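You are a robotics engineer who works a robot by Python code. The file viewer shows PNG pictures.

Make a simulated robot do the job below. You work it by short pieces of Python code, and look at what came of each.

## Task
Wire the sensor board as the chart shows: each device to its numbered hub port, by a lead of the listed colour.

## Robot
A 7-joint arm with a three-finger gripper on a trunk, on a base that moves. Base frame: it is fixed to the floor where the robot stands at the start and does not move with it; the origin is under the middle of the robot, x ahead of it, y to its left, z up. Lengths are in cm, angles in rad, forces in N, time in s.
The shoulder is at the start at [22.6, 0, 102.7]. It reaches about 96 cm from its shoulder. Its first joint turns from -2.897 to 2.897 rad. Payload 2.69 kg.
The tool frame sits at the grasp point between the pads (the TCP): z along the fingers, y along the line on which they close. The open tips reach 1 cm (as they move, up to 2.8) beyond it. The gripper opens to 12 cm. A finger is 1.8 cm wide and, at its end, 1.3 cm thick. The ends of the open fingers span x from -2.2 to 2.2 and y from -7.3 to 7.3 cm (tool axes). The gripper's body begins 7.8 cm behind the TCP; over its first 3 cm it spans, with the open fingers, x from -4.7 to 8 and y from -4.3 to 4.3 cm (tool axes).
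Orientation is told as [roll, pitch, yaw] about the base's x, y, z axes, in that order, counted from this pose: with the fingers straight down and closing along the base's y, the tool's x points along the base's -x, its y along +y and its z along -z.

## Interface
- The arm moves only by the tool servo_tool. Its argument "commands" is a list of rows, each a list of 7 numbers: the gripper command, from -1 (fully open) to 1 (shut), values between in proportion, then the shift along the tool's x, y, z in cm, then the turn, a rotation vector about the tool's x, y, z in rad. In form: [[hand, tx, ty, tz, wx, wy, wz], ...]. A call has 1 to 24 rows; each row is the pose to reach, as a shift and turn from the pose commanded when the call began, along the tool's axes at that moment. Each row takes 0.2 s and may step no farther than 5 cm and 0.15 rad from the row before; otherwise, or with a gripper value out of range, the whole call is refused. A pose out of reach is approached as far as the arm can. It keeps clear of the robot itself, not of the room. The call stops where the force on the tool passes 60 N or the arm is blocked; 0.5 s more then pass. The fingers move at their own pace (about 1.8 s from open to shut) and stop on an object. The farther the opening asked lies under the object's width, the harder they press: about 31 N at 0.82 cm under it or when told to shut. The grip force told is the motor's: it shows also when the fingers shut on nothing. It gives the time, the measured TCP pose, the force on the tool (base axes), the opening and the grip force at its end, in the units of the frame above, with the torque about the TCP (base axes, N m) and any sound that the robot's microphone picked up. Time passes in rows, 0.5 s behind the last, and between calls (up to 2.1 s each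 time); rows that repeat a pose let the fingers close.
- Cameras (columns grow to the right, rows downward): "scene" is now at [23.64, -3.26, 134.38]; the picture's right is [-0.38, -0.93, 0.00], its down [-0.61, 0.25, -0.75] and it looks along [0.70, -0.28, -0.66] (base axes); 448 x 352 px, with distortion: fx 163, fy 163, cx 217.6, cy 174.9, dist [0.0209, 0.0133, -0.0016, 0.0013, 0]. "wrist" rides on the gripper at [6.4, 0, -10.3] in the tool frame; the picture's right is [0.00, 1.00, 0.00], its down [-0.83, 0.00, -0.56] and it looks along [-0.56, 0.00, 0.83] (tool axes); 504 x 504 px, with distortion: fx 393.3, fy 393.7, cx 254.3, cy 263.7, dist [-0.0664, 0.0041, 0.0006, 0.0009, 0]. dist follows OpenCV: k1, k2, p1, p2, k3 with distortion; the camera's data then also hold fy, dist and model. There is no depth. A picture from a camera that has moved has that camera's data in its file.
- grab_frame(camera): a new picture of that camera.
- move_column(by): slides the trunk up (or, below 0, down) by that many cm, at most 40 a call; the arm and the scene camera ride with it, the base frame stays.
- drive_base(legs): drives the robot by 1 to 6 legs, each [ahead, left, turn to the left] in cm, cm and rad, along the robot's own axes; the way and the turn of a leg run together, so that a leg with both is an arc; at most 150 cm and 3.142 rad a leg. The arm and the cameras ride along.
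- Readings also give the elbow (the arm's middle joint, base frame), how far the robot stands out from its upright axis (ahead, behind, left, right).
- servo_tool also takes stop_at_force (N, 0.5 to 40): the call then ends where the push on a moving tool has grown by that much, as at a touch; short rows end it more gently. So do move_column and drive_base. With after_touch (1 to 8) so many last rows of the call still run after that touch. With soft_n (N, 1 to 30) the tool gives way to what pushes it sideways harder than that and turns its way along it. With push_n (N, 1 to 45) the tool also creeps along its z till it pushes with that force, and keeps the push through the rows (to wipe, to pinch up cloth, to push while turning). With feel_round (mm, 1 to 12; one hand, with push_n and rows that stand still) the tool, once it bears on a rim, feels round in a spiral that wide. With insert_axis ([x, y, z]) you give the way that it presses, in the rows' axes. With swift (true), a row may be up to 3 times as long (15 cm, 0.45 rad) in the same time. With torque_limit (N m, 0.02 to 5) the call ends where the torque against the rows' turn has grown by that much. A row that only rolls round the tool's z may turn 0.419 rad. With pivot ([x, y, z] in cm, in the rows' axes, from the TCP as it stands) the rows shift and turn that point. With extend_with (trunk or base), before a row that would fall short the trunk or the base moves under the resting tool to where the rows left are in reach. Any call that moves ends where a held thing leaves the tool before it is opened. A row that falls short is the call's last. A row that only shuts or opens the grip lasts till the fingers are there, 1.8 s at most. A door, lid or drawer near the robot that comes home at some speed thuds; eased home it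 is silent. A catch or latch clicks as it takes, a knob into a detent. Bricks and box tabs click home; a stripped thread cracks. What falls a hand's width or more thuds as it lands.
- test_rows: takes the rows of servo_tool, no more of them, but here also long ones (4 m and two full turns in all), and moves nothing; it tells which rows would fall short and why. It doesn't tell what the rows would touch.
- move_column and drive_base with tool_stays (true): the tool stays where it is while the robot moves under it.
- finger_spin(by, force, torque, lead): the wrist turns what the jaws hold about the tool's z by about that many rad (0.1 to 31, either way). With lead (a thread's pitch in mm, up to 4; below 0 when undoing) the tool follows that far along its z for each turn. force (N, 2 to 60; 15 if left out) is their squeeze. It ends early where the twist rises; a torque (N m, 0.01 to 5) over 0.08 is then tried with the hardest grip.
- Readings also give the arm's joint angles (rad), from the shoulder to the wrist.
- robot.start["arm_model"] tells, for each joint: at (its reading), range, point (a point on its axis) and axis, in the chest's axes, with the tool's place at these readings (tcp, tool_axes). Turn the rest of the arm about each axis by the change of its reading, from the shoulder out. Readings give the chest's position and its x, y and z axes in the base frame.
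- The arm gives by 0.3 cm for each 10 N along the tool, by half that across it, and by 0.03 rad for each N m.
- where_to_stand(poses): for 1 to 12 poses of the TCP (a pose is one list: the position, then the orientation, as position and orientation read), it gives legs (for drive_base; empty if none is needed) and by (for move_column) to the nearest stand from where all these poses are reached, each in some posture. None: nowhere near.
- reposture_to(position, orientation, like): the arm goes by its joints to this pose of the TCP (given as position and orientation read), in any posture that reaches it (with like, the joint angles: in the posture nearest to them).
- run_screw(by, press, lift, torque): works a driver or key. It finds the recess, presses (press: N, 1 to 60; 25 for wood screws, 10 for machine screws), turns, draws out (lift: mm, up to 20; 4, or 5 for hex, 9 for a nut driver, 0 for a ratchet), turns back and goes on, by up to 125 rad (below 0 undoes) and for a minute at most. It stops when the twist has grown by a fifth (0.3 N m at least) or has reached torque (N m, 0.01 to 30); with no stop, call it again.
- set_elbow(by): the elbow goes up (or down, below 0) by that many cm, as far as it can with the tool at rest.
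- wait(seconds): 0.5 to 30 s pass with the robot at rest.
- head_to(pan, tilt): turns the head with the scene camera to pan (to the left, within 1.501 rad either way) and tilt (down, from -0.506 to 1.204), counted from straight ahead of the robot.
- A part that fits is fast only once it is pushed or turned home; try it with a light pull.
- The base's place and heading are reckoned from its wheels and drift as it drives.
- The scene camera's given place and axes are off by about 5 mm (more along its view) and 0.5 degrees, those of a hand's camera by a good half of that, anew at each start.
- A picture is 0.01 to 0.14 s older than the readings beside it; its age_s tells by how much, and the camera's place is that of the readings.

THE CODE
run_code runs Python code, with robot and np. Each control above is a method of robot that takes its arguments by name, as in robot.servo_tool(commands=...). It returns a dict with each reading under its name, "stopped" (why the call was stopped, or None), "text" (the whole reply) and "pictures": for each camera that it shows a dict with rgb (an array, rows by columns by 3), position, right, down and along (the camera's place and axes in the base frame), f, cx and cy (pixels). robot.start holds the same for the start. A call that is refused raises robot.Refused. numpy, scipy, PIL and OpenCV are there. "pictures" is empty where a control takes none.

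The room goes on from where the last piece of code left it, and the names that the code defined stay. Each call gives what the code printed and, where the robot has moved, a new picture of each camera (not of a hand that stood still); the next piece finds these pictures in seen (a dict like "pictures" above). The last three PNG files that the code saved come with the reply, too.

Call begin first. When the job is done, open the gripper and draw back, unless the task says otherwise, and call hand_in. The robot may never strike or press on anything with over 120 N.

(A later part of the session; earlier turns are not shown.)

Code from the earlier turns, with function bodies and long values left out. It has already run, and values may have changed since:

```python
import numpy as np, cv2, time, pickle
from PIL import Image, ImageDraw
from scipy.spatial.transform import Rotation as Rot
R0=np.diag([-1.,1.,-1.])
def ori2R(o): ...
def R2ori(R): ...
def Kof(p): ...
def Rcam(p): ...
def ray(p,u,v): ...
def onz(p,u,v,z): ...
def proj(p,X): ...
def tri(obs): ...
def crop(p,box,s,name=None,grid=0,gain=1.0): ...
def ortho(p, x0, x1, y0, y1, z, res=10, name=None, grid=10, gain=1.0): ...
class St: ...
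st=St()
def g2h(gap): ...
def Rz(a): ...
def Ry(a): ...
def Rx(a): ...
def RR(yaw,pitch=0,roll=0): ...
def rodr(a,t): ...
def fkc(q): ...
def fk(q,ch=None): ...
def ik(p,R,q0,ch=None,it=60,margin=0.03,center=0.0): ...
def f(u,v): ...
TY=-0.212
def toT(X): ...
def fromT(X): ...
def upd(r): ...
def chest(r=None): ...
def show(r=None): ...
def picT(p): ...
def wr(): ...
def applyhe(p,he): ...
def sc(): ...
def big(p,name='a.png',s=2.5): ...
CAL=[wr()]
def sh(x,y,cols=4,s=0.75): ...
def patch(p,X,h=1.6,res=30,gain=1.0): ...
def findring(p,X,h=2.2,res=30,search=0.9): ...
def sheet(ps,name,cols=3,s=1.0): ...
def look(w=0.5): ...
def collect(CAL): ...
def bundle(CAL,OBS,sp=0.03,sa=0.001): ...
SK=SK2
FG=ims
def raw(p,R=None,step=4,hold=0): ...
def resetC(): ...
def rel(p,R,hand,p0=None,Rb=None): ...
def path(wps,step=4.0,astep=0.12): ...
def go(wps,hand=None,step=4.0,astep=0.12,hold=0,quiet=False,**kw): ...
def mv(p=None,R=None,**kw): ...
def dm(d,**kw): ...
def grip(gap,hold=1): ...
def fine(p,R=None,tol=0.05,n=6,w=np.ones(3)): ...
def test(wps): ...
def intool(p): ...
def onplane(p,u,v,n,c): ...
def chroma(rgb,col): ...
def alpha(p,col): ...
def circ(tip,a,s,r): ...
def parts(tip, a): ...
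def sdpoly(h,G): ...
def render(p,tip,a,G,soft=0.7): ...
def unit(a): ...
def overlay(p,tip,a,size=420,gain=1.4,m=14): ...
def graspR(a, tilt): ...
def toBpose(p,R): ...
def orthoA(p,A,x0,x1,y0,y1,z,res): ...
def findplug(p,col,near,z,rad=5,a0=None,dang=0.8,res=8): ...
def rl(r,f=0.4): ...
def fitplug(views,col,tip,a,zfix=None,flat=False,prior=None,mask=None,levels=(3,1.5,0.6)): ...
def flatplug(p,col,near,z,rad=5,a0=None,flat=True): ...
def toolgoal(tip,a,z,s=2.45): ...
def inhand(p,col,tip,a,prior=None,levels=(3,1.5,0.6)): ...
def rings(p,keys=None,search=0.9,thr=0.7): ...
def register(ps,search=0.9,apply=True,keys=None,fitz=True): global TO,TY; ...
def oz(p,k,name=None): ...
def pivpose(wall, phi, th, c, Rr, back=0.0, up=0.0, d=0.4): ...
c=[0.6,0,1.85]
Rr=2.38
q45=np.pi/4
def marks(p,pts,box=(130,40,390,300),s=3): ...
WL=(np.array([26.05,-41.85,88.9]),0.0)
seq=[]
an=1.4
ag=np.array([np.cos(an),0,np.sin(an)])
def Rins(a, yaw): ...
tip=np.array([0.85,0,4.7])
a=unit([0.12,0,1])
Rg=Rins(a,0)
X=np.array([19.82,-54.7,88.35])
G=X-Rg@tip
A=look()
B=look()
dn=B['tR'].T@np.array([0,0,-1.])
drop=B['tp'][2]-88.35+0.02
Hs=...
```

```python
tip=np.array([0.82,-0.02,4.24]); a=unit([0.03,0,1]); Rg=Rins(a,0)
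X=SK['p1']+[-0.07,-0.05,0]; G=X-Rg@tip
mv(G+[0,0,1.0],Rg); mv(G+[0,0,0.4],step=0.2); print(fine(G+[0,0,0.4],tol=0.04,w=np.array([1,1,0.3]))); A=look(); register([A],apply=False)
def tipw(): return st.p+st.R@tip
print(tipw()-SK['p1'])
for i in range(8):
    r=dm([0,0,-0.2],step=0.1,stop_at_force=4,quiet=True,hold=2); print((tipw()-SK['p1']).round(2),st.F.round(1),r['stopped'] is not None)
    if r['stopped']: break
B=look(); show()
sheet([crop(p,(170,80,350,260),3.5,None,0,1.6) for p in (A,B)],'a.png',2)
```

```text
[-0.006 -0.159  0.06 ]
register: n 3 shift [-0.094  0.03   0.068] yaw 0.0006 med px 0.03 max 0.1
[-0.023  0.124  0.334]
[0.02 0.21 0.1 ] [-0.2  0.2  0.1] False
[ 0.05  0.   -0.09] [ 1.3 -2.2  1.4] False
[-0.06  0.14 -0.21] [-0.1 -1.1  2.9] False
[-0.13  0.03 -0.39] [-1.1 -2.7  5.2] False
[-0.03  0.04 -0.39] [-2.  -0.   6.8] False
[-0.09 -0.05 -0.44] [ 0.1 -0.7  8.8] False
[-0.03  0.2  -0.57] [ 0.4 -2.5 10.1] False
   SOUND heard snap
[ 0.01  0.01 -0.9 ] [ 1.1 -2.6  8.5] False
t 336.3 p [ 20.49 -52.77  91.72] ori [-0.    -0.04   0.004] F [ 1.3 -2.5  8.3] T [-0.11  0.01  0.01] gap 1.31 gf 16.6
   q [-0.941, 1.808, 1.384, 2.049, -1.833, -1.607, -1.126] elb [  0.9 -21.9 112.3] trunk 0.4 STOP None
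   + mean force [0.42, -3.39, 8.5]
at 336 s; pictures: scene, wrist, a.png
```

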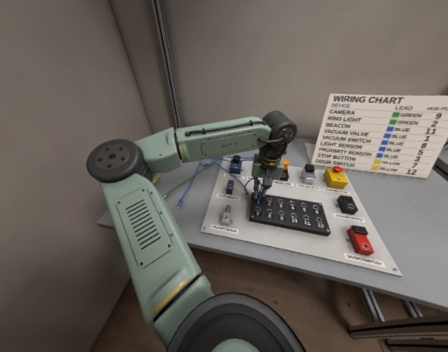

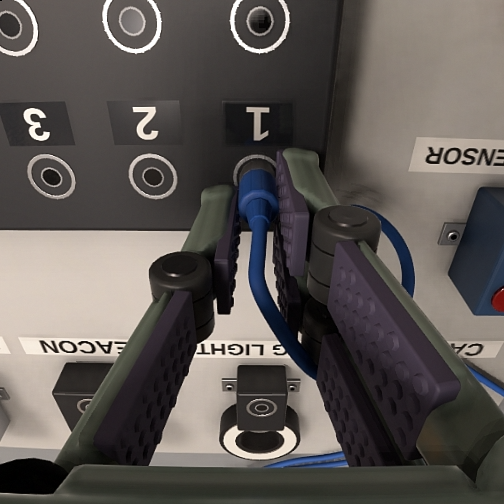

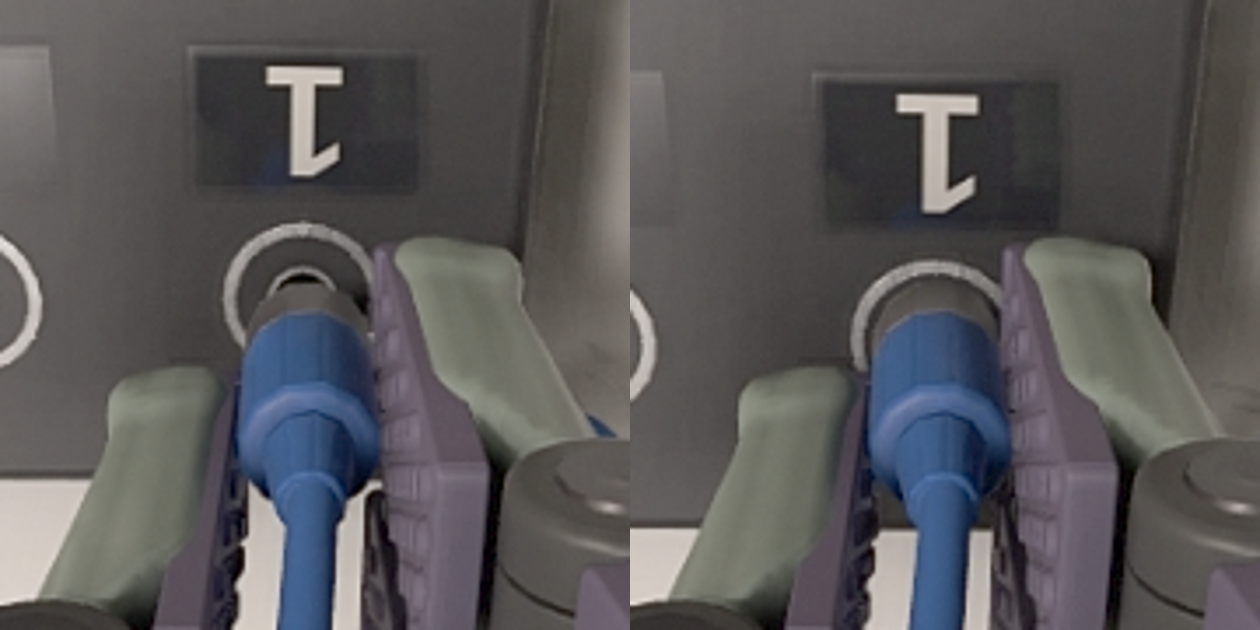

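```python
r=dm([0,0,-0.2],step=0.1,hold=2); print((tipw()-SK['p1']).round(2),st.F.round(1),r.get('mean force'))
for i in range(6):
    r=dm([0,0,0.2],step=0.1,hold=3); print((tipw()-SK['p1']).round(2),st.F.round(1),r.get('mean force'))
    if r['mean force'][2]<-2: break
r=dm([0,0,-0.25],step=0.1,hold=3); print((tipw()-SK['p1']).round(2),r.get('mean force'))
grip(2.6,hold=2); A=look(); 
r=dm([0,0,4],step=1,stop_at_force=3); B=look(); r=dm([-3,0,10],step=1,stop_at_force=3); Cc=look(); show()
sheet([A,B,Cc],'a.png',3)
S2=sc(); crop(S2,(160,110,330,260),6,'b.png')
```

```text
[ 0.01  0.01 -0.9 ] [ 1.6 -2.5 12.2] [0.16, -3.15, 12.19]
[ 0.01  0.01 -0.9 ] [ 1.5 -1.3 10.3] [0.5, -1.21, 9.05]
[ 0.02  0.02 -0.9 ] [ 1.2 -0.3  5.4] [-0.16, -0.6, 4.5]
[ 0.01  0.01 -0.89] [-1.1  3.5 -0.2] [-0.39, 2.3, -0.06]
[ 0.02 -0.   -0.9 ] [-0.7  0.4 -6.2] [-0.68, 0.67, -5.63]
[ 0.02  0.01 -0.9 ] [-0.74, 0.03, -0.73]
STOPPED: stopped in row 4: the force on the tool changed by as much as was asked; the commanded pose now lies on the row's line, as far along as the tool got
STOPPED: stopped in row 2: the force on the tool changed by as much as was asked; the commanded pose now lies on the row's line, as far along as the tool got
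t 348.7 p [ 20.17 -52.58  94.92] ori [ 0.002 -0.029  0.002] F [0.7 0.6 0.1] T [-0.04 -0.01 -0.01] gap 2.57 gf 0.0
   q [-0.939, 1.84, 1.321, 2.018, -1.894, -1.662, -1.117] elb [  0.9 -22.3 113.8] trunk 0.2 STOP None
   + mean force [0.19, 0.09, -0.33]
at 349 s; pictures: scene, wrist, a.png, b.png
```

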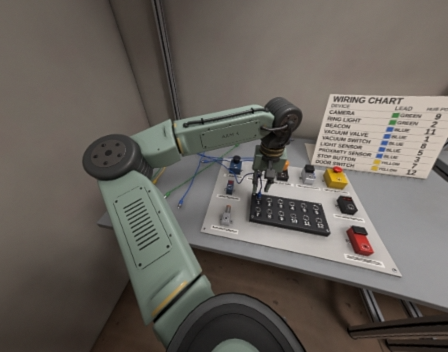

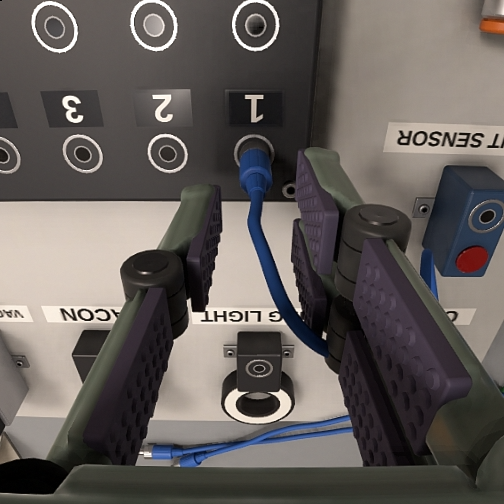

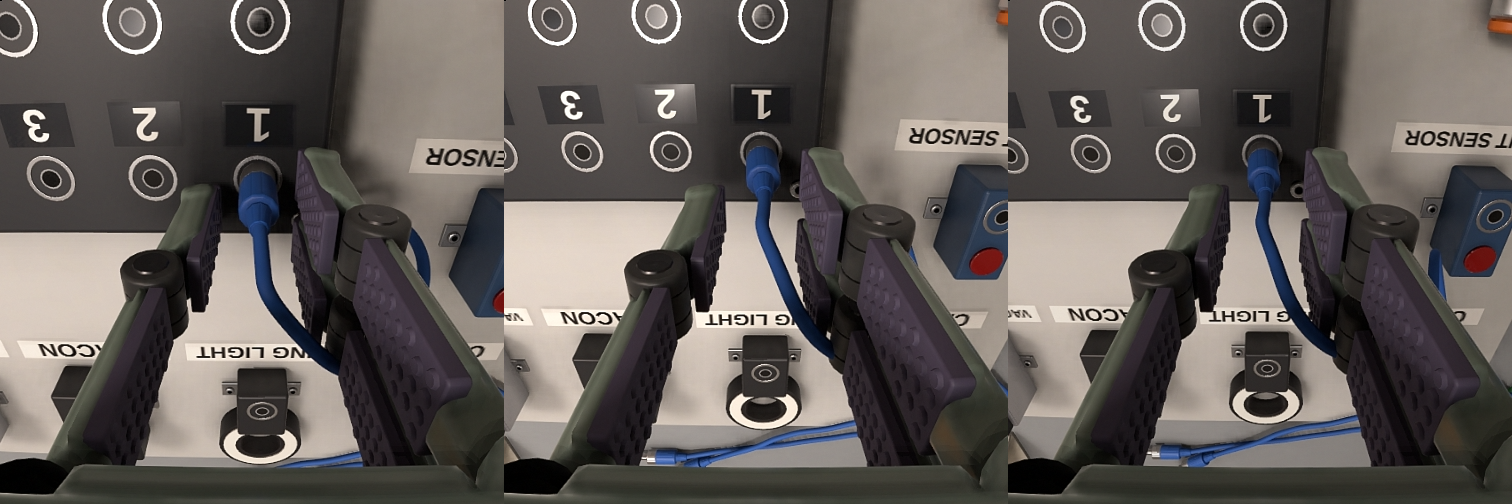

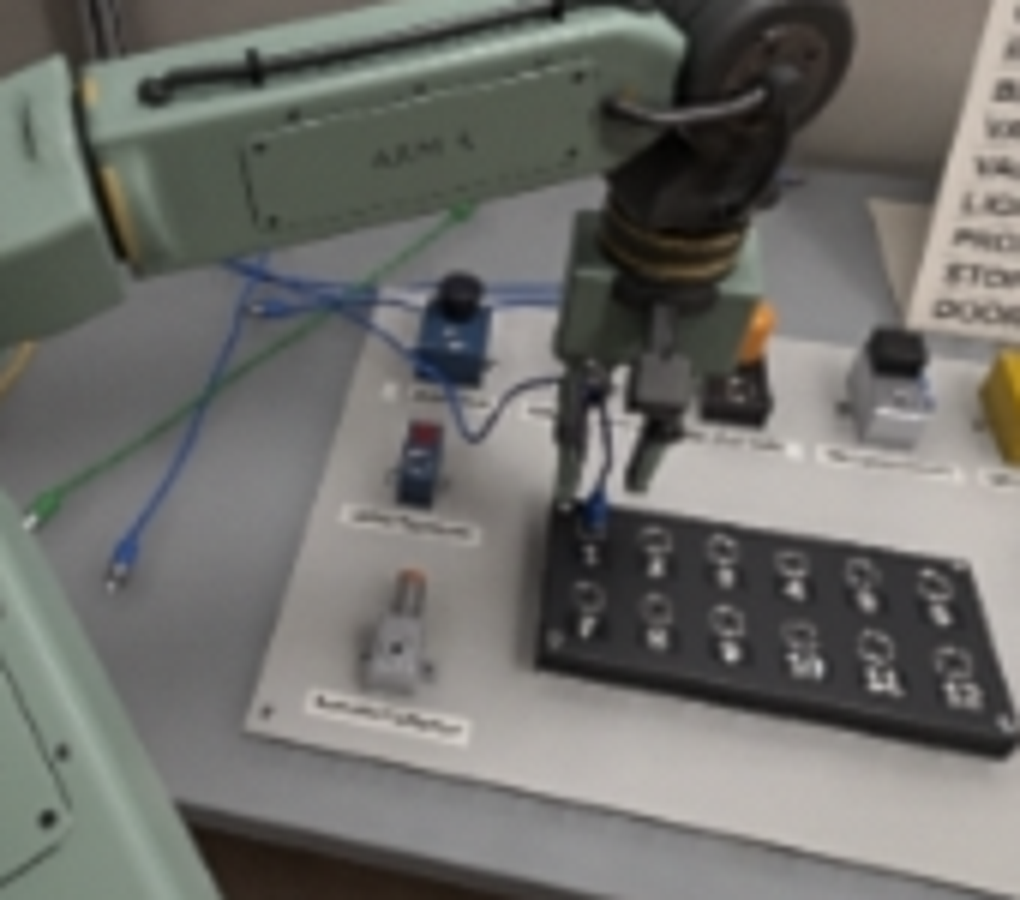

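```python
r=dm([-2,0,9],step=1,stop_at_force=6); show(); A=look()
r=go([([24,-36,106],RR(0,0.1))],hand=-1,step=2.5); B=look(); show()
ortho(B,10,60,-66,-6,85.8,18,'a.png',gain=1.2)
S2=sc(); crop(S2,(160,110,330,260),6,'b.png'); big(A,'c.png',1.5)
```

```text
t 352.8 p [ 18.19 -52.92 103.87] ori [ 0.002 -0.032  0.002] F [0.2 0.2 0.4] T [0.01 0.   0.04] gap 2.57 gf 0.0
   q [-0.946, 1.943, 1.148, 1.943, -2.053, -1.787, -1.121] elb [ -0.2 -23.  117.9] trunk 0.2 STOP None
   + ok True
t 355.9 p [ 23.95 -36.17 106.32] ori [ 0.006  0.094 -0.002] F [ 0.2  0.6 -1.1] T [-0.01  0.04 -0.01] gap 12.02 gf 0.0
   q [-1.082, 1.95, 1.246, 1.555, -2.014, -1.96, -0.6] elb [ -3.6 -20.3 117.6] trunk 0.2 STOP None
   + mean force [0.44, 0.18, -0.03]
at 356 s; pictures: scene, wrist, a.png, b.png, c.png
```

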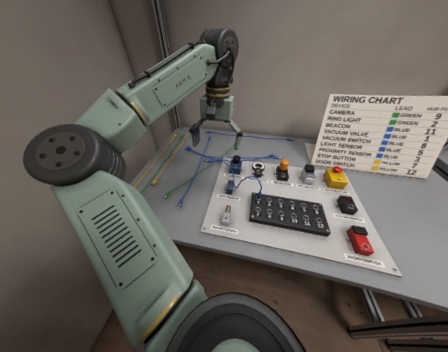

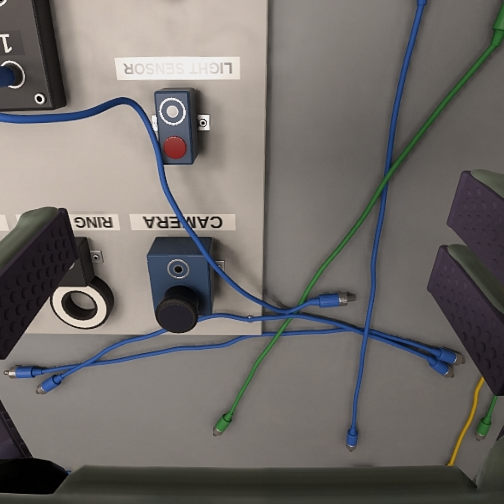

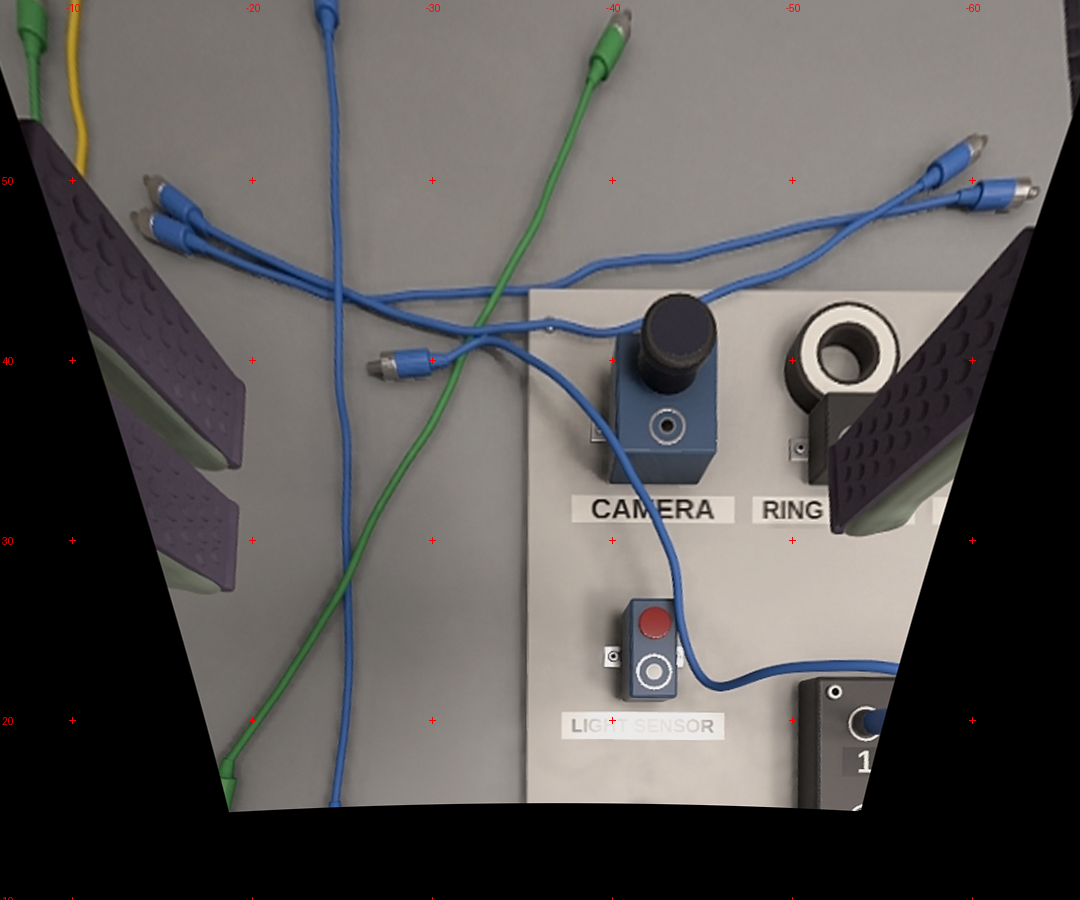

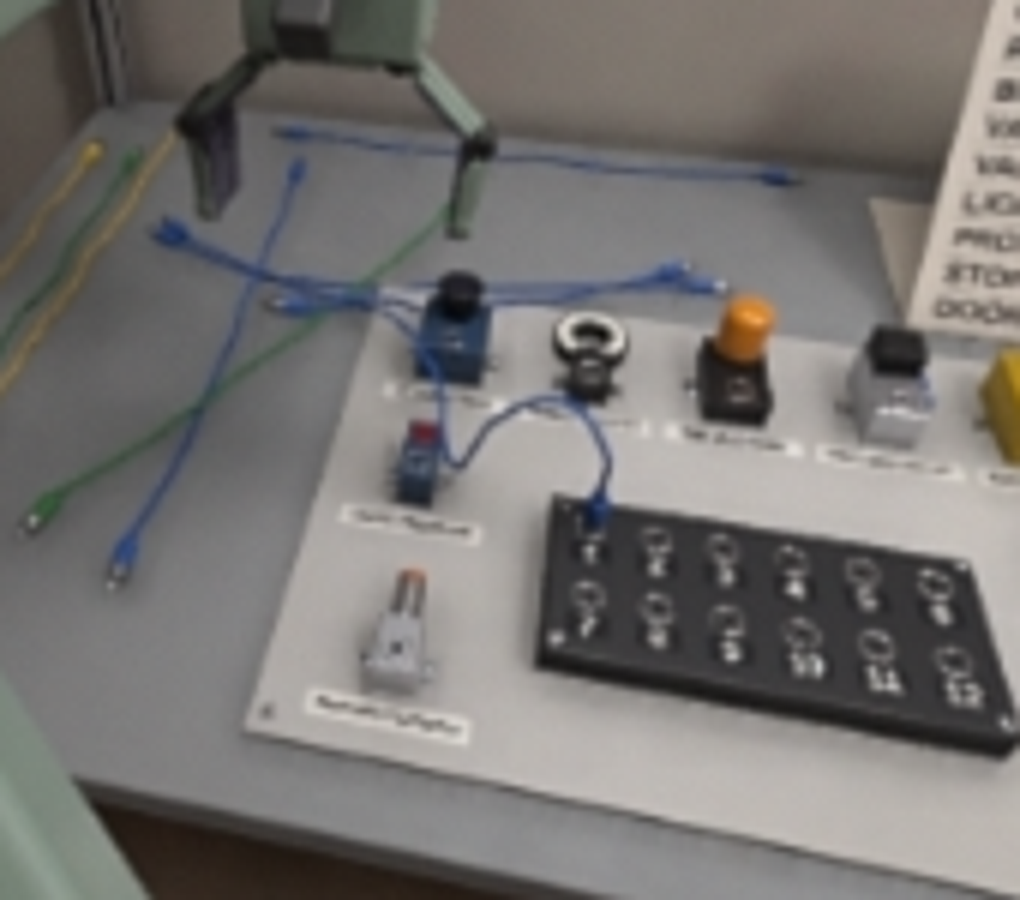

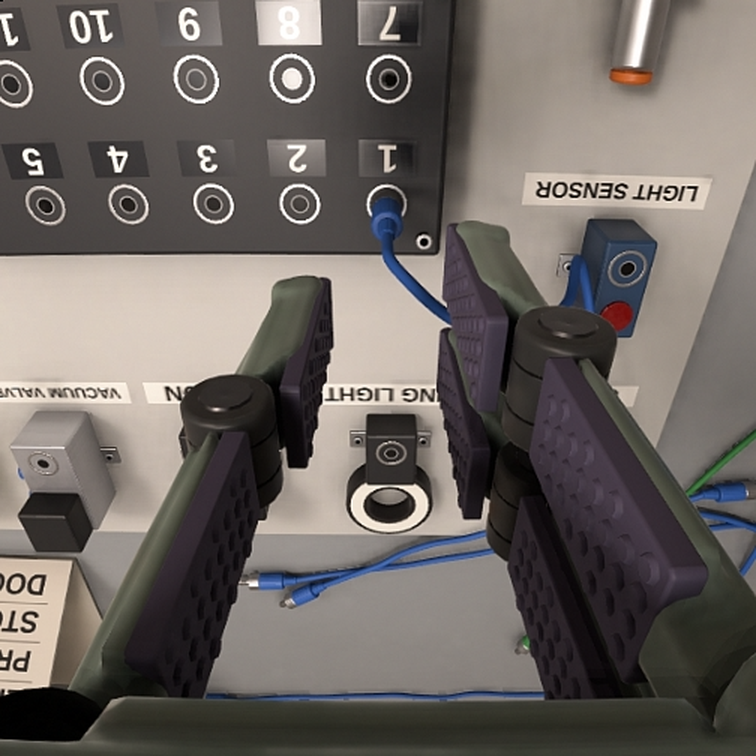

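```python
lib11=r'''
ZT=85.17; ZB=86.0; TIPZ=2.53
LOG={}
def clock(): print('   [clock',time.strftime('%H:%M',time.gmtime()),'sim',st.r['t'],']')
def yawof(R): return float(np.arctan2(-R[1,0],-R[0,0]))
def plugR(a,flip=False):
    return Rz(np.arctan2(-a[1],-a[0])+(np.pi if flip else 0))@R0
def pivpose(wall,phi,th,c,Rr,back=0.0,up=0.0,d=0.4):
    P,yaw=wall; n=Rz(yaw)@np.array([1.,0,0]); Z=np.array([0,0,1.])
    Hc=np.array(P)+n*(0.275+back)+Z*(up-d); piv=Hc+Rr*(n*np.cos(phi)+Z*np.sin(phi))
    R=Rz(yaw)@Ry(-th)@R0; return piv-R@np.array(c),R
def Rins(a,yaw):
    R=Rz(yaw)@R0; w=R@unit(a); ax=np.cross(w,[0,0,-1.]); s=np.linalg.norm(ax)
    return Rot.from_rotvec(ax/max(s,1e-9)*np.arctan2(s,-w[2])).as_matrix()@R
def marks(p,pts,box=(130,40,390,300),s=2,polys=()):
    im=crop(p,box,s,gain=1.3); d=ImageDraw.Draw(im)
    for uv in (proj(p,pts) if len(pts) else []):
        x,y=(uv-box[:2]+.5)*s; d.ellipse([x-3,y-3,x+3,y+3],outline=(255,0,0))
    for P in polys:
        q=[tuple(x) for x in (proj(p,P)-box[:2]+.5)*s]; d.line(q+q[:1],fill=(255,255,0))
    return im
def footprint(G,R,gap,z):
    out=[]
    for x0,x1,sg in ((-.9,.9,-1),(.4,2.2,1),(-2.2,-.4,1)):
        P=np.array([[x0,sg*gap/2,0],[x1,sg*gap/2,0],[x1,sg*(gap/2+1.3),0],[x0,sg*(gap/2+1.3),0]])@R.T+G; P[:,2]=z; out.append(P)
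    return out
def hover(col,tip,a,zs,xt=2.8,gap=2.4,h=2.2,flat=True,save='a.png',rad=2.5):
    # hover over a lying plug, refit it, and show where the fingers would land
    for k in range(2):
        ah=unit([a[0],a[1],0]); R=plugR(ah); G=tip-ah*xt; G[2]=zs+TIPZ+h
        r=mv(G,R,hand=g2h(max(gap,3.0)),step=2,hold=1)
        if not r['ok']: return None
        p=look(); tip,a,e,s=flatplug(p,col,(tip-a*2.75)[:2],zs+0.625,rad=rad,a0=a,flat=flat)
        print('   plug',tip.round(2),a.round(3),'e',round(e,3),'s',round(s,2))
        ah=unit([a[0],a[1],0]); G2=tip-ah*xt
        if np.linalg.norm((G2-G)[:2])<0.5 and ah@R[:,0]>0.99: break
    st.plug=(col,tip,a,zs,xt,gap); G2[2]=zs+TIPZ
    if save: sheet([overlay(p,tip,a,520),marks(p,[],polys=footprint(G2,plugR(ah),gap,zs))],save,2)
    return tip,a
def pick(force=0.75,lift=3.0,dy=0.0,adjust=True):
    col,tip,a,zs,xt,gap=st.plug; ah=unit([a[0],a[1],0]); R=plugR(ah); G=tip-ah*xt+R[:,1]*dy; G[2]=zs+TIPZ+1.5
    mv(G,R,hand=g2h(gap),step=0.5,hold=1); fine(G,R,tol=0.07,n=3,w=np.array([1,1,0.]))
    r=dm([0,0,-0.9],step=0.3,stop_at_force=4,quiet=True)
    if r['ok']:
        fine(G,tol=0.1,n=2,w=np.array([1,1,0.])); r=dm([0,0,-1.4],step=0.1,stop_at_force=3.5,quiet=True)
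    print('   touch: tips over surface',round(st.p[2]-TIPZ-zs,2),'stopped',r['stopped'] is not None)
    if gap>2.1: grip(1.7)
    if adjust:
        p=look(); t,aa,e=fitplug([p],col,st.p+st.R@[xt,0,st.p[2]-zs-0.625],st.R[:,0],zfix=zs+0.625,flat=True); tt=st.R.T@(t-st.p); print('   caged',tt.round(2),(st.R.T@aa).round(2),round(e,3))
        if 0.22<abs(tt[0]-xt)<1.2 and e<0.12:
            G=st.p+st.R[:,0]*(tt[0]-xt); dm([0,0,0.15]); fine(G,tol=0.08,n=3,w=np.array([1,1,0.])); dm([0,0,-0.8],step=0.1,stop_at_force=3.5,quiet=True)
    zrel=st.p[2]-zs-0.625
    grip(force,hold=2); print('   gap',st.gap,'gf',st.r['gripper_force'])
    if lift: dm([0,0,lift],step=1.0)
    p=look(); t,aa,e=inhand(p,col,[xt,0,zrel],[1,0,0],prior=lambda t,a:[(t[2]-2.3*a[2]-zrel)*40,a[2]*60]); print('   in hand',t.round(2),aa.round(2),round(e,3),'gap',st.gap)
    st.H=(t,aa); st.col=col; st.pic=p; return t,aa
'''
open('lib11.py','w').write(lib11); exec(lib11); clock()
tip,a,e,s_=flatplug(B,'b',[39.8,-29],85.8,rad=2); print(tip,a,e,s_)
wp=[([38,-30,98],plugR(a)),(np.r_[(tip-a*2.8)[:2],90],plugR(a))]; test(wp)
go(wp[:1],hand=g2h(3)); hover('b',tip,a,ZT,gap=1.9); show(); clock()
```

```text
[clock 01:43 sim 355.9 ]
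[ 39.449 -26.368  85.8  ] [-0.147  0.989  0.   ] 0.04426512476443181 0.802016356281031
every row is in reach
   plug [ 39.69 -26.48  85.79] [-0.077  0.997 -0.   ] e 0.079 s 0.79
t 360.5 p [ 39.99 -29.32  90.05] ori [ 0.005  0.01  -1.423] F [ 0.5 -0.4 -0.2] T [ 0.01  0.   -0.02] gap 2.94 gf 0.0
   q [-0.822, 1.679, 1.449, 1.079, -1.599, -1.728, 1.171] elb [  4.7 -23.9 107.9] trunk 0.2 STOP None
   + mean force [0.2, 0.22, 0.57]
   [clock 01:43 sim 360.5 ]
at 361 s; pictures: scene, wrist, a.png
```

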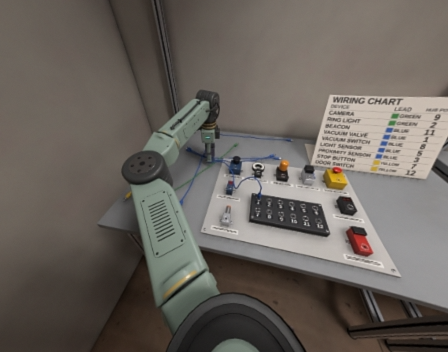

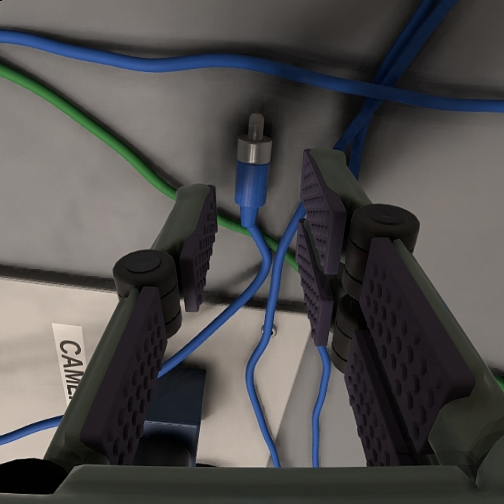

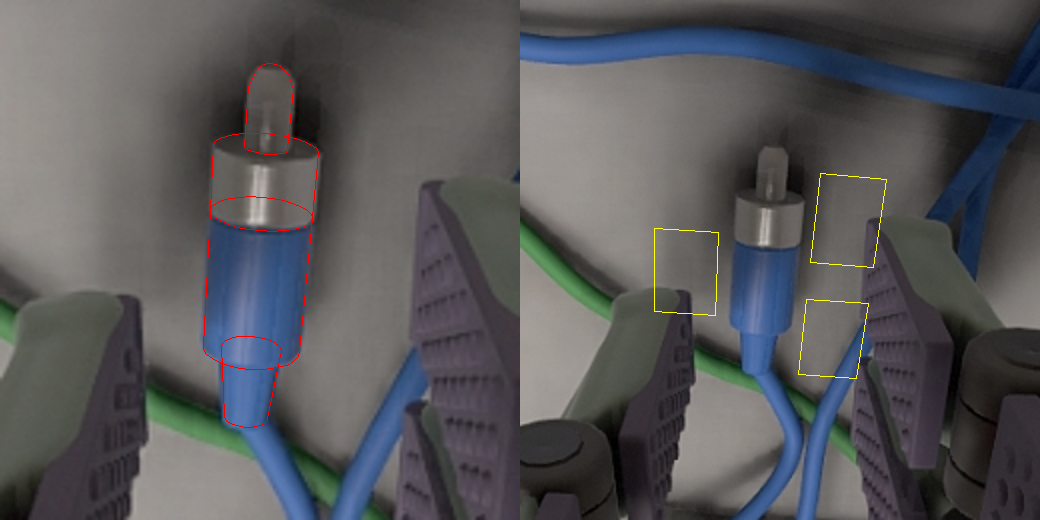

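```python
t,aa=pick(); show(); sheet([overlay(intool(st.pic),t,aa,504),st.pic],'a.png',2)
```

```text
touch: tips over surface 0.53 stopped True
   caged [2.98 0.23 2.43] [ 1.   -0.01 -0.  ] 0.082
   gap 1.29 gf 16.4
   in hand [ 2.97 -0.01  2.42] [ 1.   -0.07 -0.01] 0.09 gap 1.29
t 368.4 p [ 39.94 -29.18  91.31] ori [-0.001 -0.002 -1.494] F [-0.2  0.5  0.5] T [ 0.   -0.01  0.  ] gap 1.29 gf 16.0
   q [-0.817, 1.679, 1.414, 1.061, -1.592, -1.759, 1.253] elb [  4.4 -24.2 108. ] trunk 0.0 STOP None
   + mean force [-0.07, 0.33, -0.25]
at 368 s; pictures: scene, wrist, a.png
```

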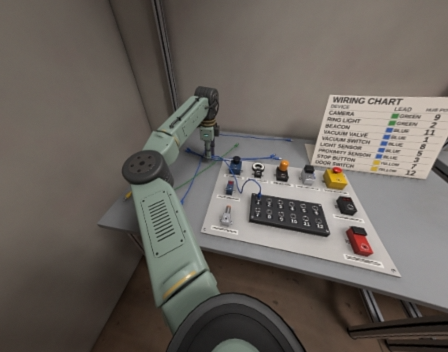

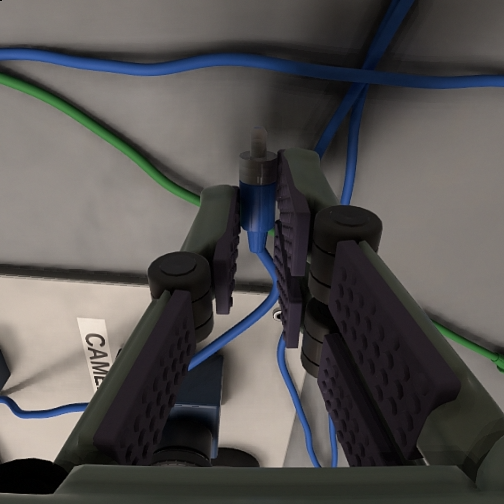

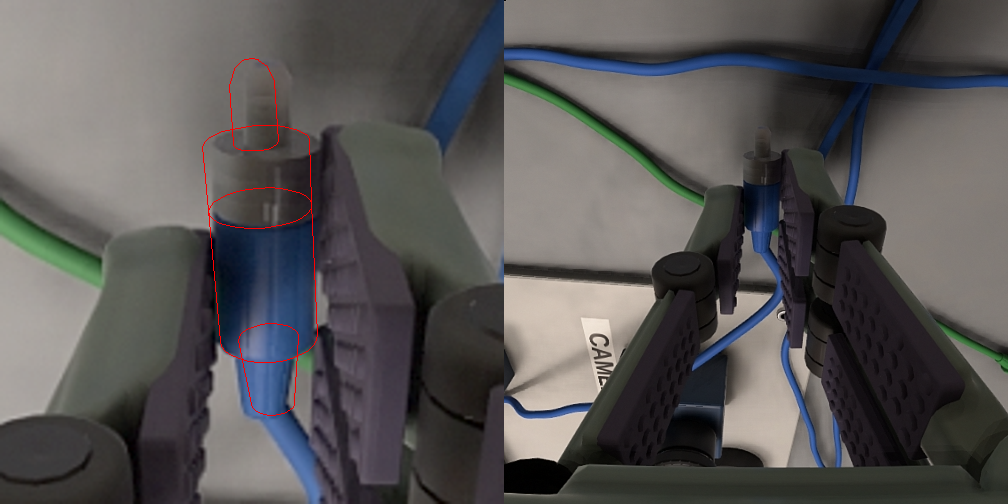

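```python
lib12=r'''
def regrip(zs,xt=2.7,force=0.75,lift=3.0):
    col=st.col; t,aa=st.H
    G=st.p.copy(); G[2]=zs+max(TIPZ,t[2]+0.625)+0.7; mv(G,step=1.0,stop_at_force=6)
    r=dm([0,0,-1.8],step=0.1,stop_at_force=3.5,quiet=True)
    grip(1.7); r=dm([0,0,-1.0],step=0.1,stop_at_force=3.5,quiet=True); print('   touch: tips over surface',round(st.p[2]-TIPZ-zs,2),'stopped',r['stopped'] is not None)
    for k in range(3):
        p=look(); t,aa,e=fitplug([p],col,st.p+st.R@[t[0] if k==0 else xt,0,st.p[2]-zs-0.625],st.R[:,0],zfix=zs+0.625,flat=True); tt=st.R.T@(t-st.p); print('   caged',tt.round(2),(st.R.T@aa).round(2),round(e,3))
        if not(0.15<abs(tt[0]-xt)<1.3 and e<0.15): break
        G=st.p+st.R[:,0]*(tt[0]-xt); dm([0,0,0.2]); fine(G,tol=0.06,n=3,w=np.array([1,1,0.])); dm([0,0,-1.0],step=0.1,stop_at_force=3.5,quiet=True)
    zrel=st.p[2]-zs-0.625
    grip(force,hold=2); print('   gap',st.gap,'gf',st.r['gripper_force'])
    if lift: dm([0,0,lift],step=1.0)
    p=look(); t,aa,e=inhand(p,col,[xt,0,zrel],[1,0,0],prior=lambda t,a:[(t[2]-2.3*a[2]-zrel)*40,a[2]*60]); print('   in hand',t.round(2),aa.round(2),round(e,3),'gap',st.gap)
    st.H=(t,aa); st.pic=p; return t,aa
'''
open('lib12.py','w').write(lib12); exec(lib12)
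r=go([([38,-31,100],RR(-1.4)),([30,-45,104],RR(-0.7)),([27,-60,103],RR(0)),([27,-67,98],RR(0)),([27,-67,92],RR(0))],step=1.5); show(); A=look()
S2=sc(); crop(S2,(190,110,360,260),6,'b.png')
```

```text
t 377.2 p [ 26.94 -67.12  92.24] ori [-0.002  0.     0.004] F [-0.3  0.   0. ] T [-0.   -0.04  0.02] gap 1.29 gf 18.7
   q [-0.475, 1.854, 1.518, 1.656, -1.861, -1.595, -1.185] elb [ 10.2 -35.1 113.9] trunk 0.0 STOP None
   + ok True
at 378 s; pictures: scene, wrist, b.png
```

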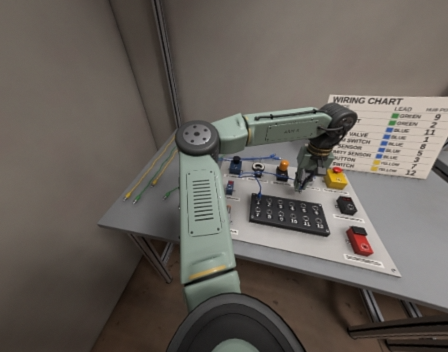

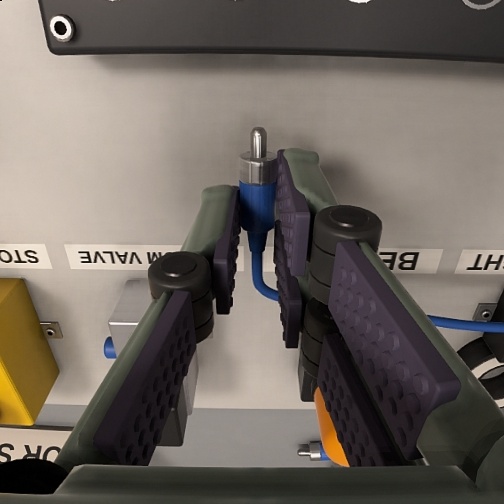

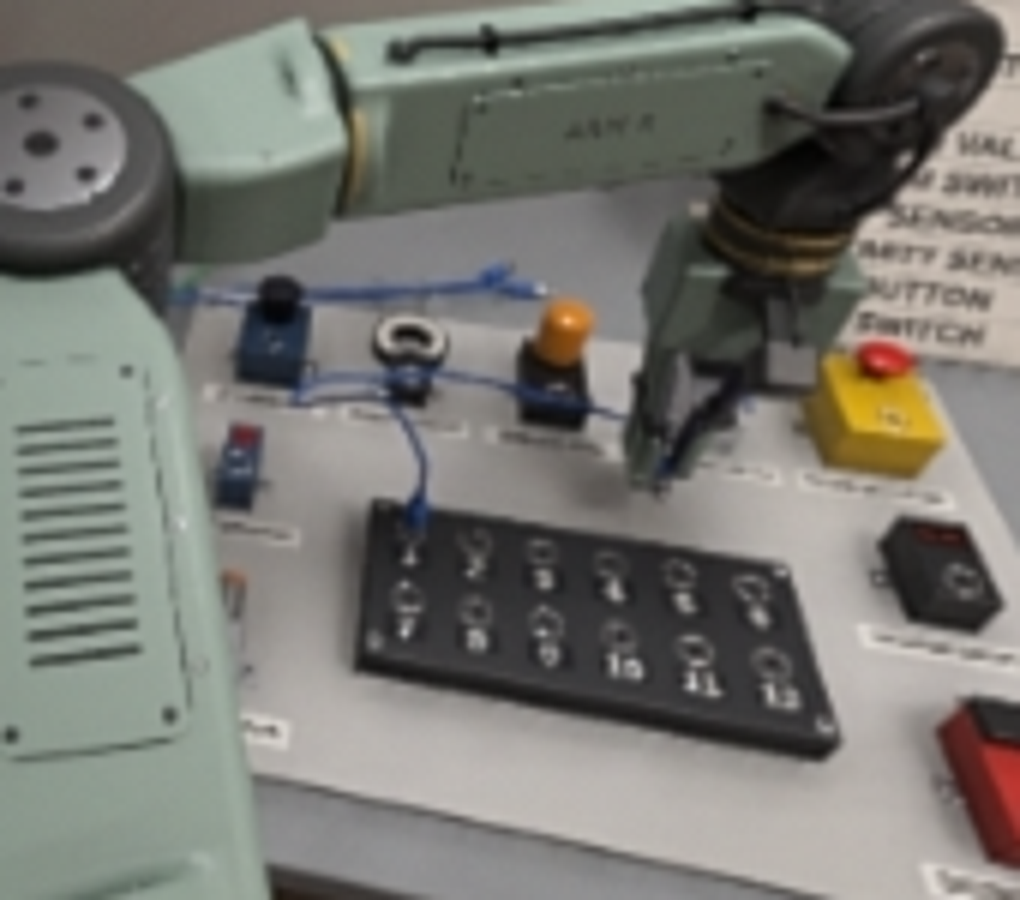

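```python
t,aa=regrip(ZB,xt=2.65,lift=3.5); show()
cx=0.15; c=[cx,0,t[2]-aa[2]*2.5]; Rr=t[0]-0.275-cx; print(c,Rr)
WH=(np.array([22.15,-66.1,88.25]),0.0); th0=np.radians(40)
wp=[pivpose(WH,th0,th0,c,Rr,0.8,1.5)]; test(wp); r=go(wp,step=1.0,astep=0.08); A=look(); show()
sheet([overlay(intool(st.pic),t,aa,520),marks(A,[[22.15,-65,88.25],[22.15,-67,88.25],SK['p5'],SK['p4']],box=(130,0,390,260))],'a.png',2)
```

```text
touch: tips over surface 0.13 stopped True
   caged [ 2.83 -0.32  1.93] [ 1.   -0.1  -0.02] 0.024
   caged [ 2.62 -0.52  1.82] [ 1.   -0.06 -0.02] 0.023
   gap 1.3 gf 15.7
   in hand [2.9  0.02 1.72] [ 1.   -0.01 -0.07] 0.045 gap 1.3
t 391.9 p [ 27.05 -67.24  92.11] ori [-0.002  0.     0.004] F [ 0.1 -0.8 -0.9] T [-0.02 -0.02  0.01] gap 1.3 gf 16.2
   q [-0.473, 1.827, 1.497, 1.658, -1.836, -1.618, -1.192] elb [ 10.3 -35.1 113. ] trunk 0.0 STOP None
   + mean force [-0.3, 0.01, 0.11]
[0.15, 0, np.float64(1.8950605308276018)] 2.47881429928316
every row is in reach
t 394.8 p [ 24.08 -66.27  92.65] ori [-0.003 -0.7   -0.001] F [ 0.2 -0.9 -0.3] T [-0.01 -0.    0.01] gap 1.3 gf 16.7
   q [-0.634, 1.857, 1.485, 2.283, -1.145, -1.513, -1.696] elb [  7.5 -30.2 114. ] trunk 0.0 STOP None
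   + mean force [-0.12, 0.37, -0.23]
at 395 s; pictures: scene, wrist, a.png
```

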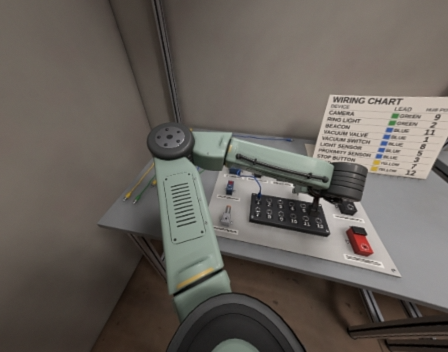

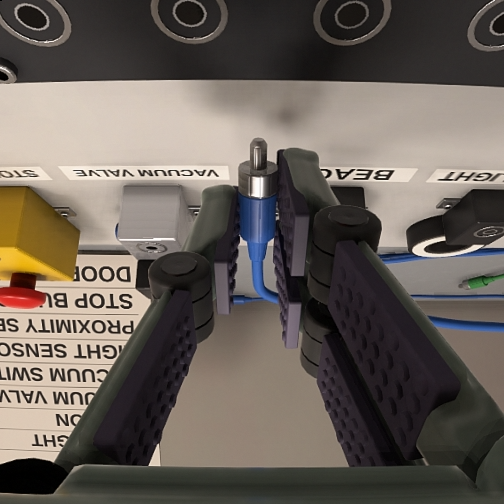

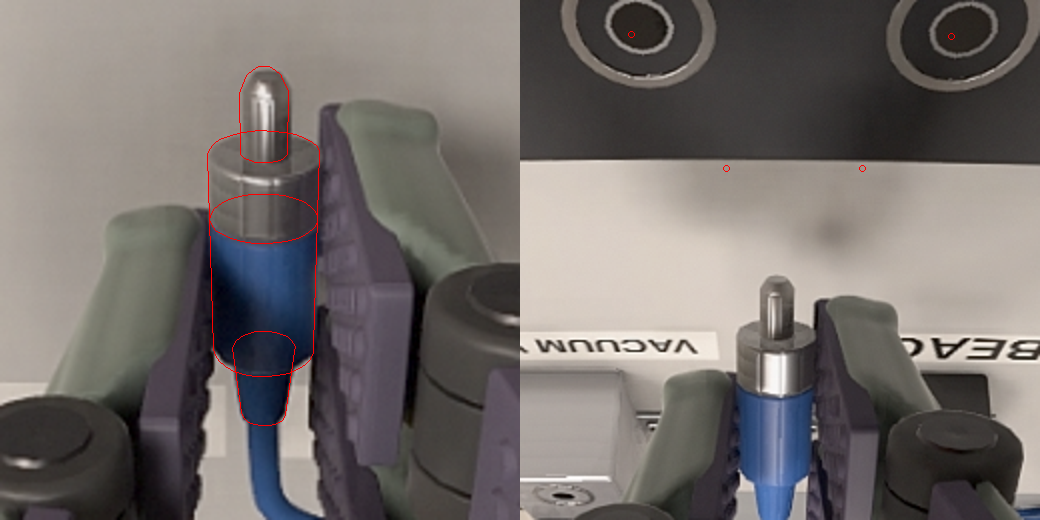

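```python
lib13=r'''
def ang(a): return float(np.degrees(np.arctan2(a[2],a[0])))
def pivot(wall,cx=0.3,th0=np.radians(42),aend=88,d=0.4,pics=True):
    t,aa=st.H; c=[cx,0,t[2]-aa[2]*(t[0]-cx)]; Rr=t[0]-0.275-cx; ph0=th0+np.radians(ang(aa))
    G,Rg=pivpose(wall,ph0,th0,c,Rr,0.5,d=d); r=mv(G+[0,0,0.9],Rg,step=0.6,astep=0.08,stop_at_force=6); r=mv(G,Rg,step=0.3,stop_at_force=5)
    if not r['ok']: print('blocked on approach'); return None
    fine(G,tol=0.07,n=4); seq=[look()]; th1=np.radians(90-aend)
    for f in (0.25,0.5,0.75,1.0):
        G,Rg=pivpose(wall,ph0+(np.pi/2-ph0)*f,th0+(th1-th0)*f,c,Rr,back=-0.1*f-0.1,d=d+0.1*f); r=mv(G,Rg,step=0.15,astep=0.03,stop_at_force=16,hold=2)
        print('   piv',f,'F',np.round(Rz(-TY)@r.get('mean force',[0,0,0]),1),'gap',st.gap,'err',(st.p-G).round(2))
        if pics: seq.append(wr())
        if not r['ok']: break
    n=Rz(wall[1])@np.array([1.,0,0])
    # where the wall says the pin is
    st.pinx=float((st.R.T@(np.array(wall[0])+n*0.275-st.p))[0])
    dm(n*0.7+[0,0,0.2]); dm([0,0,2.0],step=1)
    st.H=(np.array([cx+0.1,0,4.3]),unit([np.cos(np.radians(aend-2)),0,1])); st.seq=seq
    return seq
def cmask(p,G): return np.abs(G[:,0]-257.5)<15.5
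def measure(tz=None,p=None,w=8):
    p=p or look(); t0,a0=st.H; tz=t0[2] if tz is None else tz
    t,a,e=fitplug([intool(p)],st.col,[t0[0],t0[1],tz],a0,prior=lambda t,a:[(t[2]-tz)*w,a[1]*60,(a[0]-a0[0])*10],mask=cmask,levels=(3,1.5,0.6))
    print('   measure',t.round(2),'ang',round(ang(a),1),'e',round(e,3),'gap',st.gap,'pinx',round(st.pinx,2)); st.pic=p
    return t,a
'''
open('lib13.py','w').write(lib13); exec(lib13)
WH=(np.array([22.15,-66.1,88.13]),0.0)
seq=pivot(WH,cx=0.3,th0=th0); mv([26,-66,96]); t,a=measure()
sheet([crop(p,(190,90,330,280),2.2,None,0,1.4) for p in seq+[st.pic]],'a.png',6); overlay(intool(st.pic),t,a,600,1.6).save('b.png')
```

```text
piv 0.25 F [0.3 0.2 0.7] gap 1.3 err [ 0.05 -0.07  0.24]
   piv 0.5 F [ 0.1 -0.   0.2] gap 1.3 err [ 0.02 -0.1   0.3 ]
   piv 0.75 F [-0.2  0.4  0. ] gap 1.3 err [ 0.01 -0.26  0.08]
   piv 1.0 F [-0.1 -0.  -0.2] gap 1.3 err [-0.06 -0.03  0.07]
   measure [-0.16  0.05  4.49] ang 92.0 e 0.086 gap 1.3 pinx 0.1
at 409 s; pictures: scene, wrist, a.png, b.png
```

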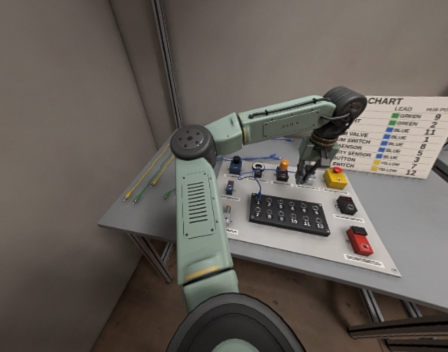

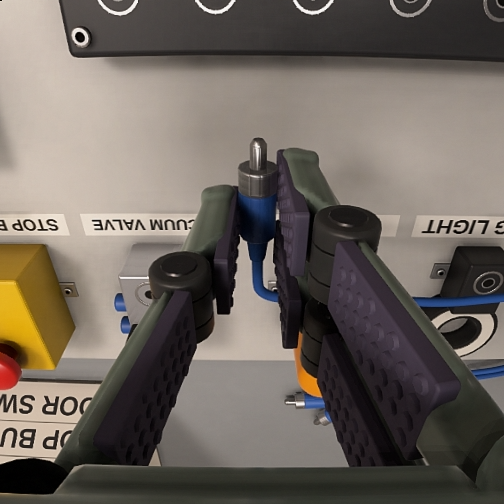

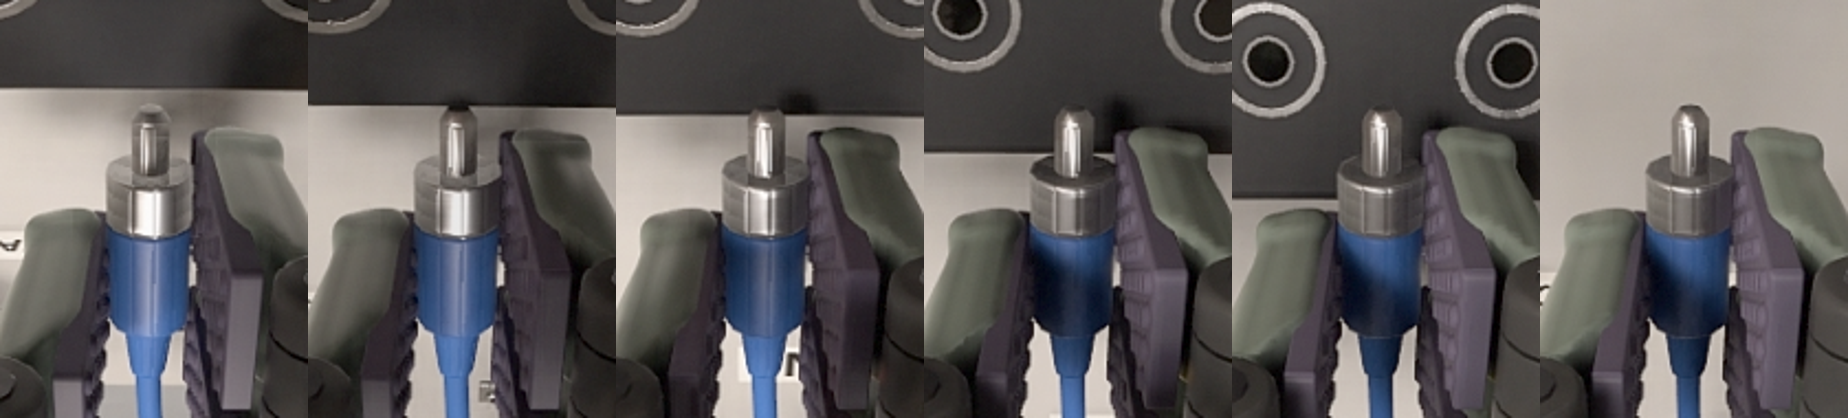

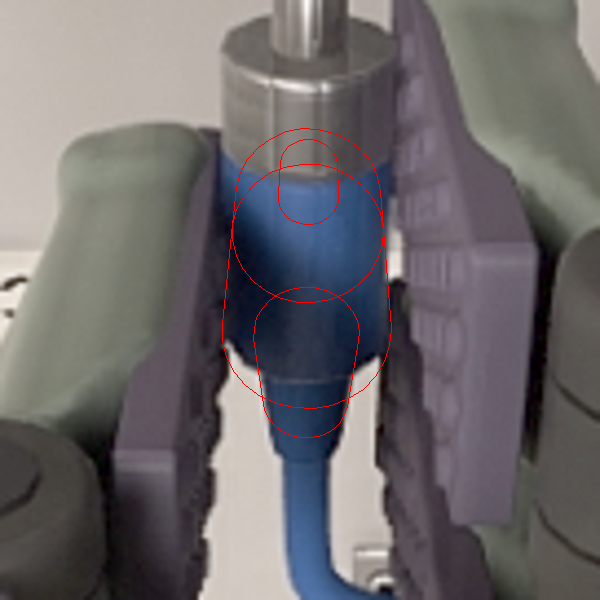

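```python
t,aa=np.array([2.9,0.02,1.72]),unit([1,0,-0.07]); c=[0.3,0,t[2]-aa[2]*2.6]; Rr=t[0]-0.575; ph0=th0+np.radians(ang(aa))
G,Rg=pivpose(WH,ph0,th0,c,Rr,0.5); p=seq[0]; print(p['tp']-G, Rot.from_matrix(p['tR']@Rg.T).as_rotvec())
print(proj(p,[WH[0],p['tp']+p['tR']@t]))
for p in seq: 
    print(p['tp'].round(2),R2ori(p['tR']).round(2),{k:((X-SK[k]).round(2),round(s,2)) for k,(X,s) in rings(p,['p4','p5','p3','p6'],thr=0.5).items()}, proj(p,[[22.15,-66.1,88.34]]).round(1))
    col=p['rgb'][60:220,200:215].mean((1,2)); print('  edge row',60+np.argmax(np.diff(col))+.5)
print(inhand(seq[0],'b',t,aa))
```

```text
[0.061 0.077 0.125] [-0.002 -0.002 -0.003]
[[253.5   128.346]
 [256.597 128.135]]
[ 23.87 -66.02  90.87] [-0.  -0.7 -0. ] {'p4': (array([-0.02,  0.12,  0.  ]), np.float64(0.92)), 'p5': (array([-0.02,  0.09,  0.  ]), np.float64(0.93))} [[253.5 134.7]]
  edge row 129.5
[ 23.16 -66.17  91.51] [-0.   -0.53 -0.  ] {'p4': (array([-0.07,  0.  ,  0.  ]), np.float64(0.9)), 'p5': (array([-0.07,  0.02,  0.  ]), np.float64(0.95)), 'p6': (array([-0.08,  0.05,  0.  ]), np.float64(0.97))} [[265.3 143.7]]
  edge row 137.5
[ 22.95 -66.2   91.94] [ 0.   -0.36 -0.  ] {'p4': (array([-0.06,  0.09,  0.  ]), np.float64(0.96)), 'p5': (array([-0.06,  0.09,  0.  ]), np.float64(0.96)), 'p3': (array([-0.06,  0.09,  0.  ]), np.float64(0.97)), 'p6': (array([-0.06,  0.1 ,  0.  ]), np.float64(0.98))} [[259.7 146.6]]
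  edge row 142.5
[ 22.72 -66.36  91.92] [ 0.  -0.2 -0. ] {'p4': (array([0.02, 0.06, 0.  ]), np.float64(0.96)), 'p5': (array([0.02, 0.05, 0.  ]), np.float64(0.97)), 'p3': (array([0.02, 0.07, 0.  ]), np.float64(0.97)), 'p6': (array([0.01, 0.05, 0.  ]), np.float64(0.98))} [[262.8 161. ]]
  edge row 117.5
[ 22.39 -66.13  91.94] [-0.   -0.03 -0.  ] {'p4': (array([0.04, 0.04, 0.  ]), np.float64(0.95)), 'p5': (array([0.04, 0.04, 0.  ]), np.float64(0.97)), 'p3': (array([0.04, 0.05, 0.  ]), np.float64(0.97)), 'p6': (array([0.04, 0.05, 0.  ]), np.float64(0.99))} [[259.8 181. ]]
  edge row 138.5
(array([2.57 , 0.038, 1.76 ]), array([ 0.993, -0.011, -0.115]), 0.034372383600139285)
at 409 s; pictures: none, as the robot has not moved
```

```python
for p in CAL[:6]+FG[:2]+[A]+seq+[st.pic]:
    q=intool(p); print(q['position'].round(3),q['along'].round(4),q['right'].round(4),p['age_s'])
```

```text
[  6.274  -0.205 -10.277] [-0.554  0.005  0.832] [ 0.005  1.    -0.003] 0.035
[  6.159  -0.117 -10.187] [-0.557  0.005  0.83 ] [ 0.004  1.    -0.003] 0.051
[  6.287  -0.041 -10.359] [-0.556  0.003  0.831] [ 0.005  1.    -0.   ] 0.038
[  6.181  -0.161 -10.345] [-0.558  0.003  0.83 ] [0.006 1.    0.   ] 0.045
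[  6.014  -0.126 -10.385] [-0.557  0.004  0.83 ] [ 0.004  1.    -0.002] 0.052
[  6.226  -0.161 -10.277] [-0.559  0.005  0.829] [ 0.004  1.    -0.003] 0.025
[  6.228  -0.229 -10.238] [-0.557  0.003  0.831] [ 0.005  1.    -0.   ] 0.046
[  6.228  -0.229 -10.238] [-0.557  0.003  0.831] [ 0.005  1.    -0.   ] 0.029
[  6.255  -0.148 -10.273] [-0.557  0.006  0.831] [ 0.004  1.    -0.005] 0.024
[  6.03   -0.121 -10.279] [-0.556  0.007  0.831] [ 0.007  1.    -0.004] 0.054
[  6.197  -0.325 -10.118] [-0.557  0.005  0.831] [ 0.006  1.    -0.002] 0.027
[  6.135  -0.12  -10.134] [-0.558  0.004  0.83 ] [ 0.005  1.    -0.001] 0.032
[  6.028  -0.088 -10.323] [-0.557  0.003  0.831] [ 0.003  1.    -0.002] 0.037
[  6.012  -0.195 -10.343] [-0.558  0.002  0.83 ] [ 0.003  1.    -0.   ] 0.042
[  6.246  -0.149 -10.271] [-0.557  0.005  0.831] [ 0.007  1.    -0.002] 0.032
at 409 s; pictures: none, as the robot has not moved
```

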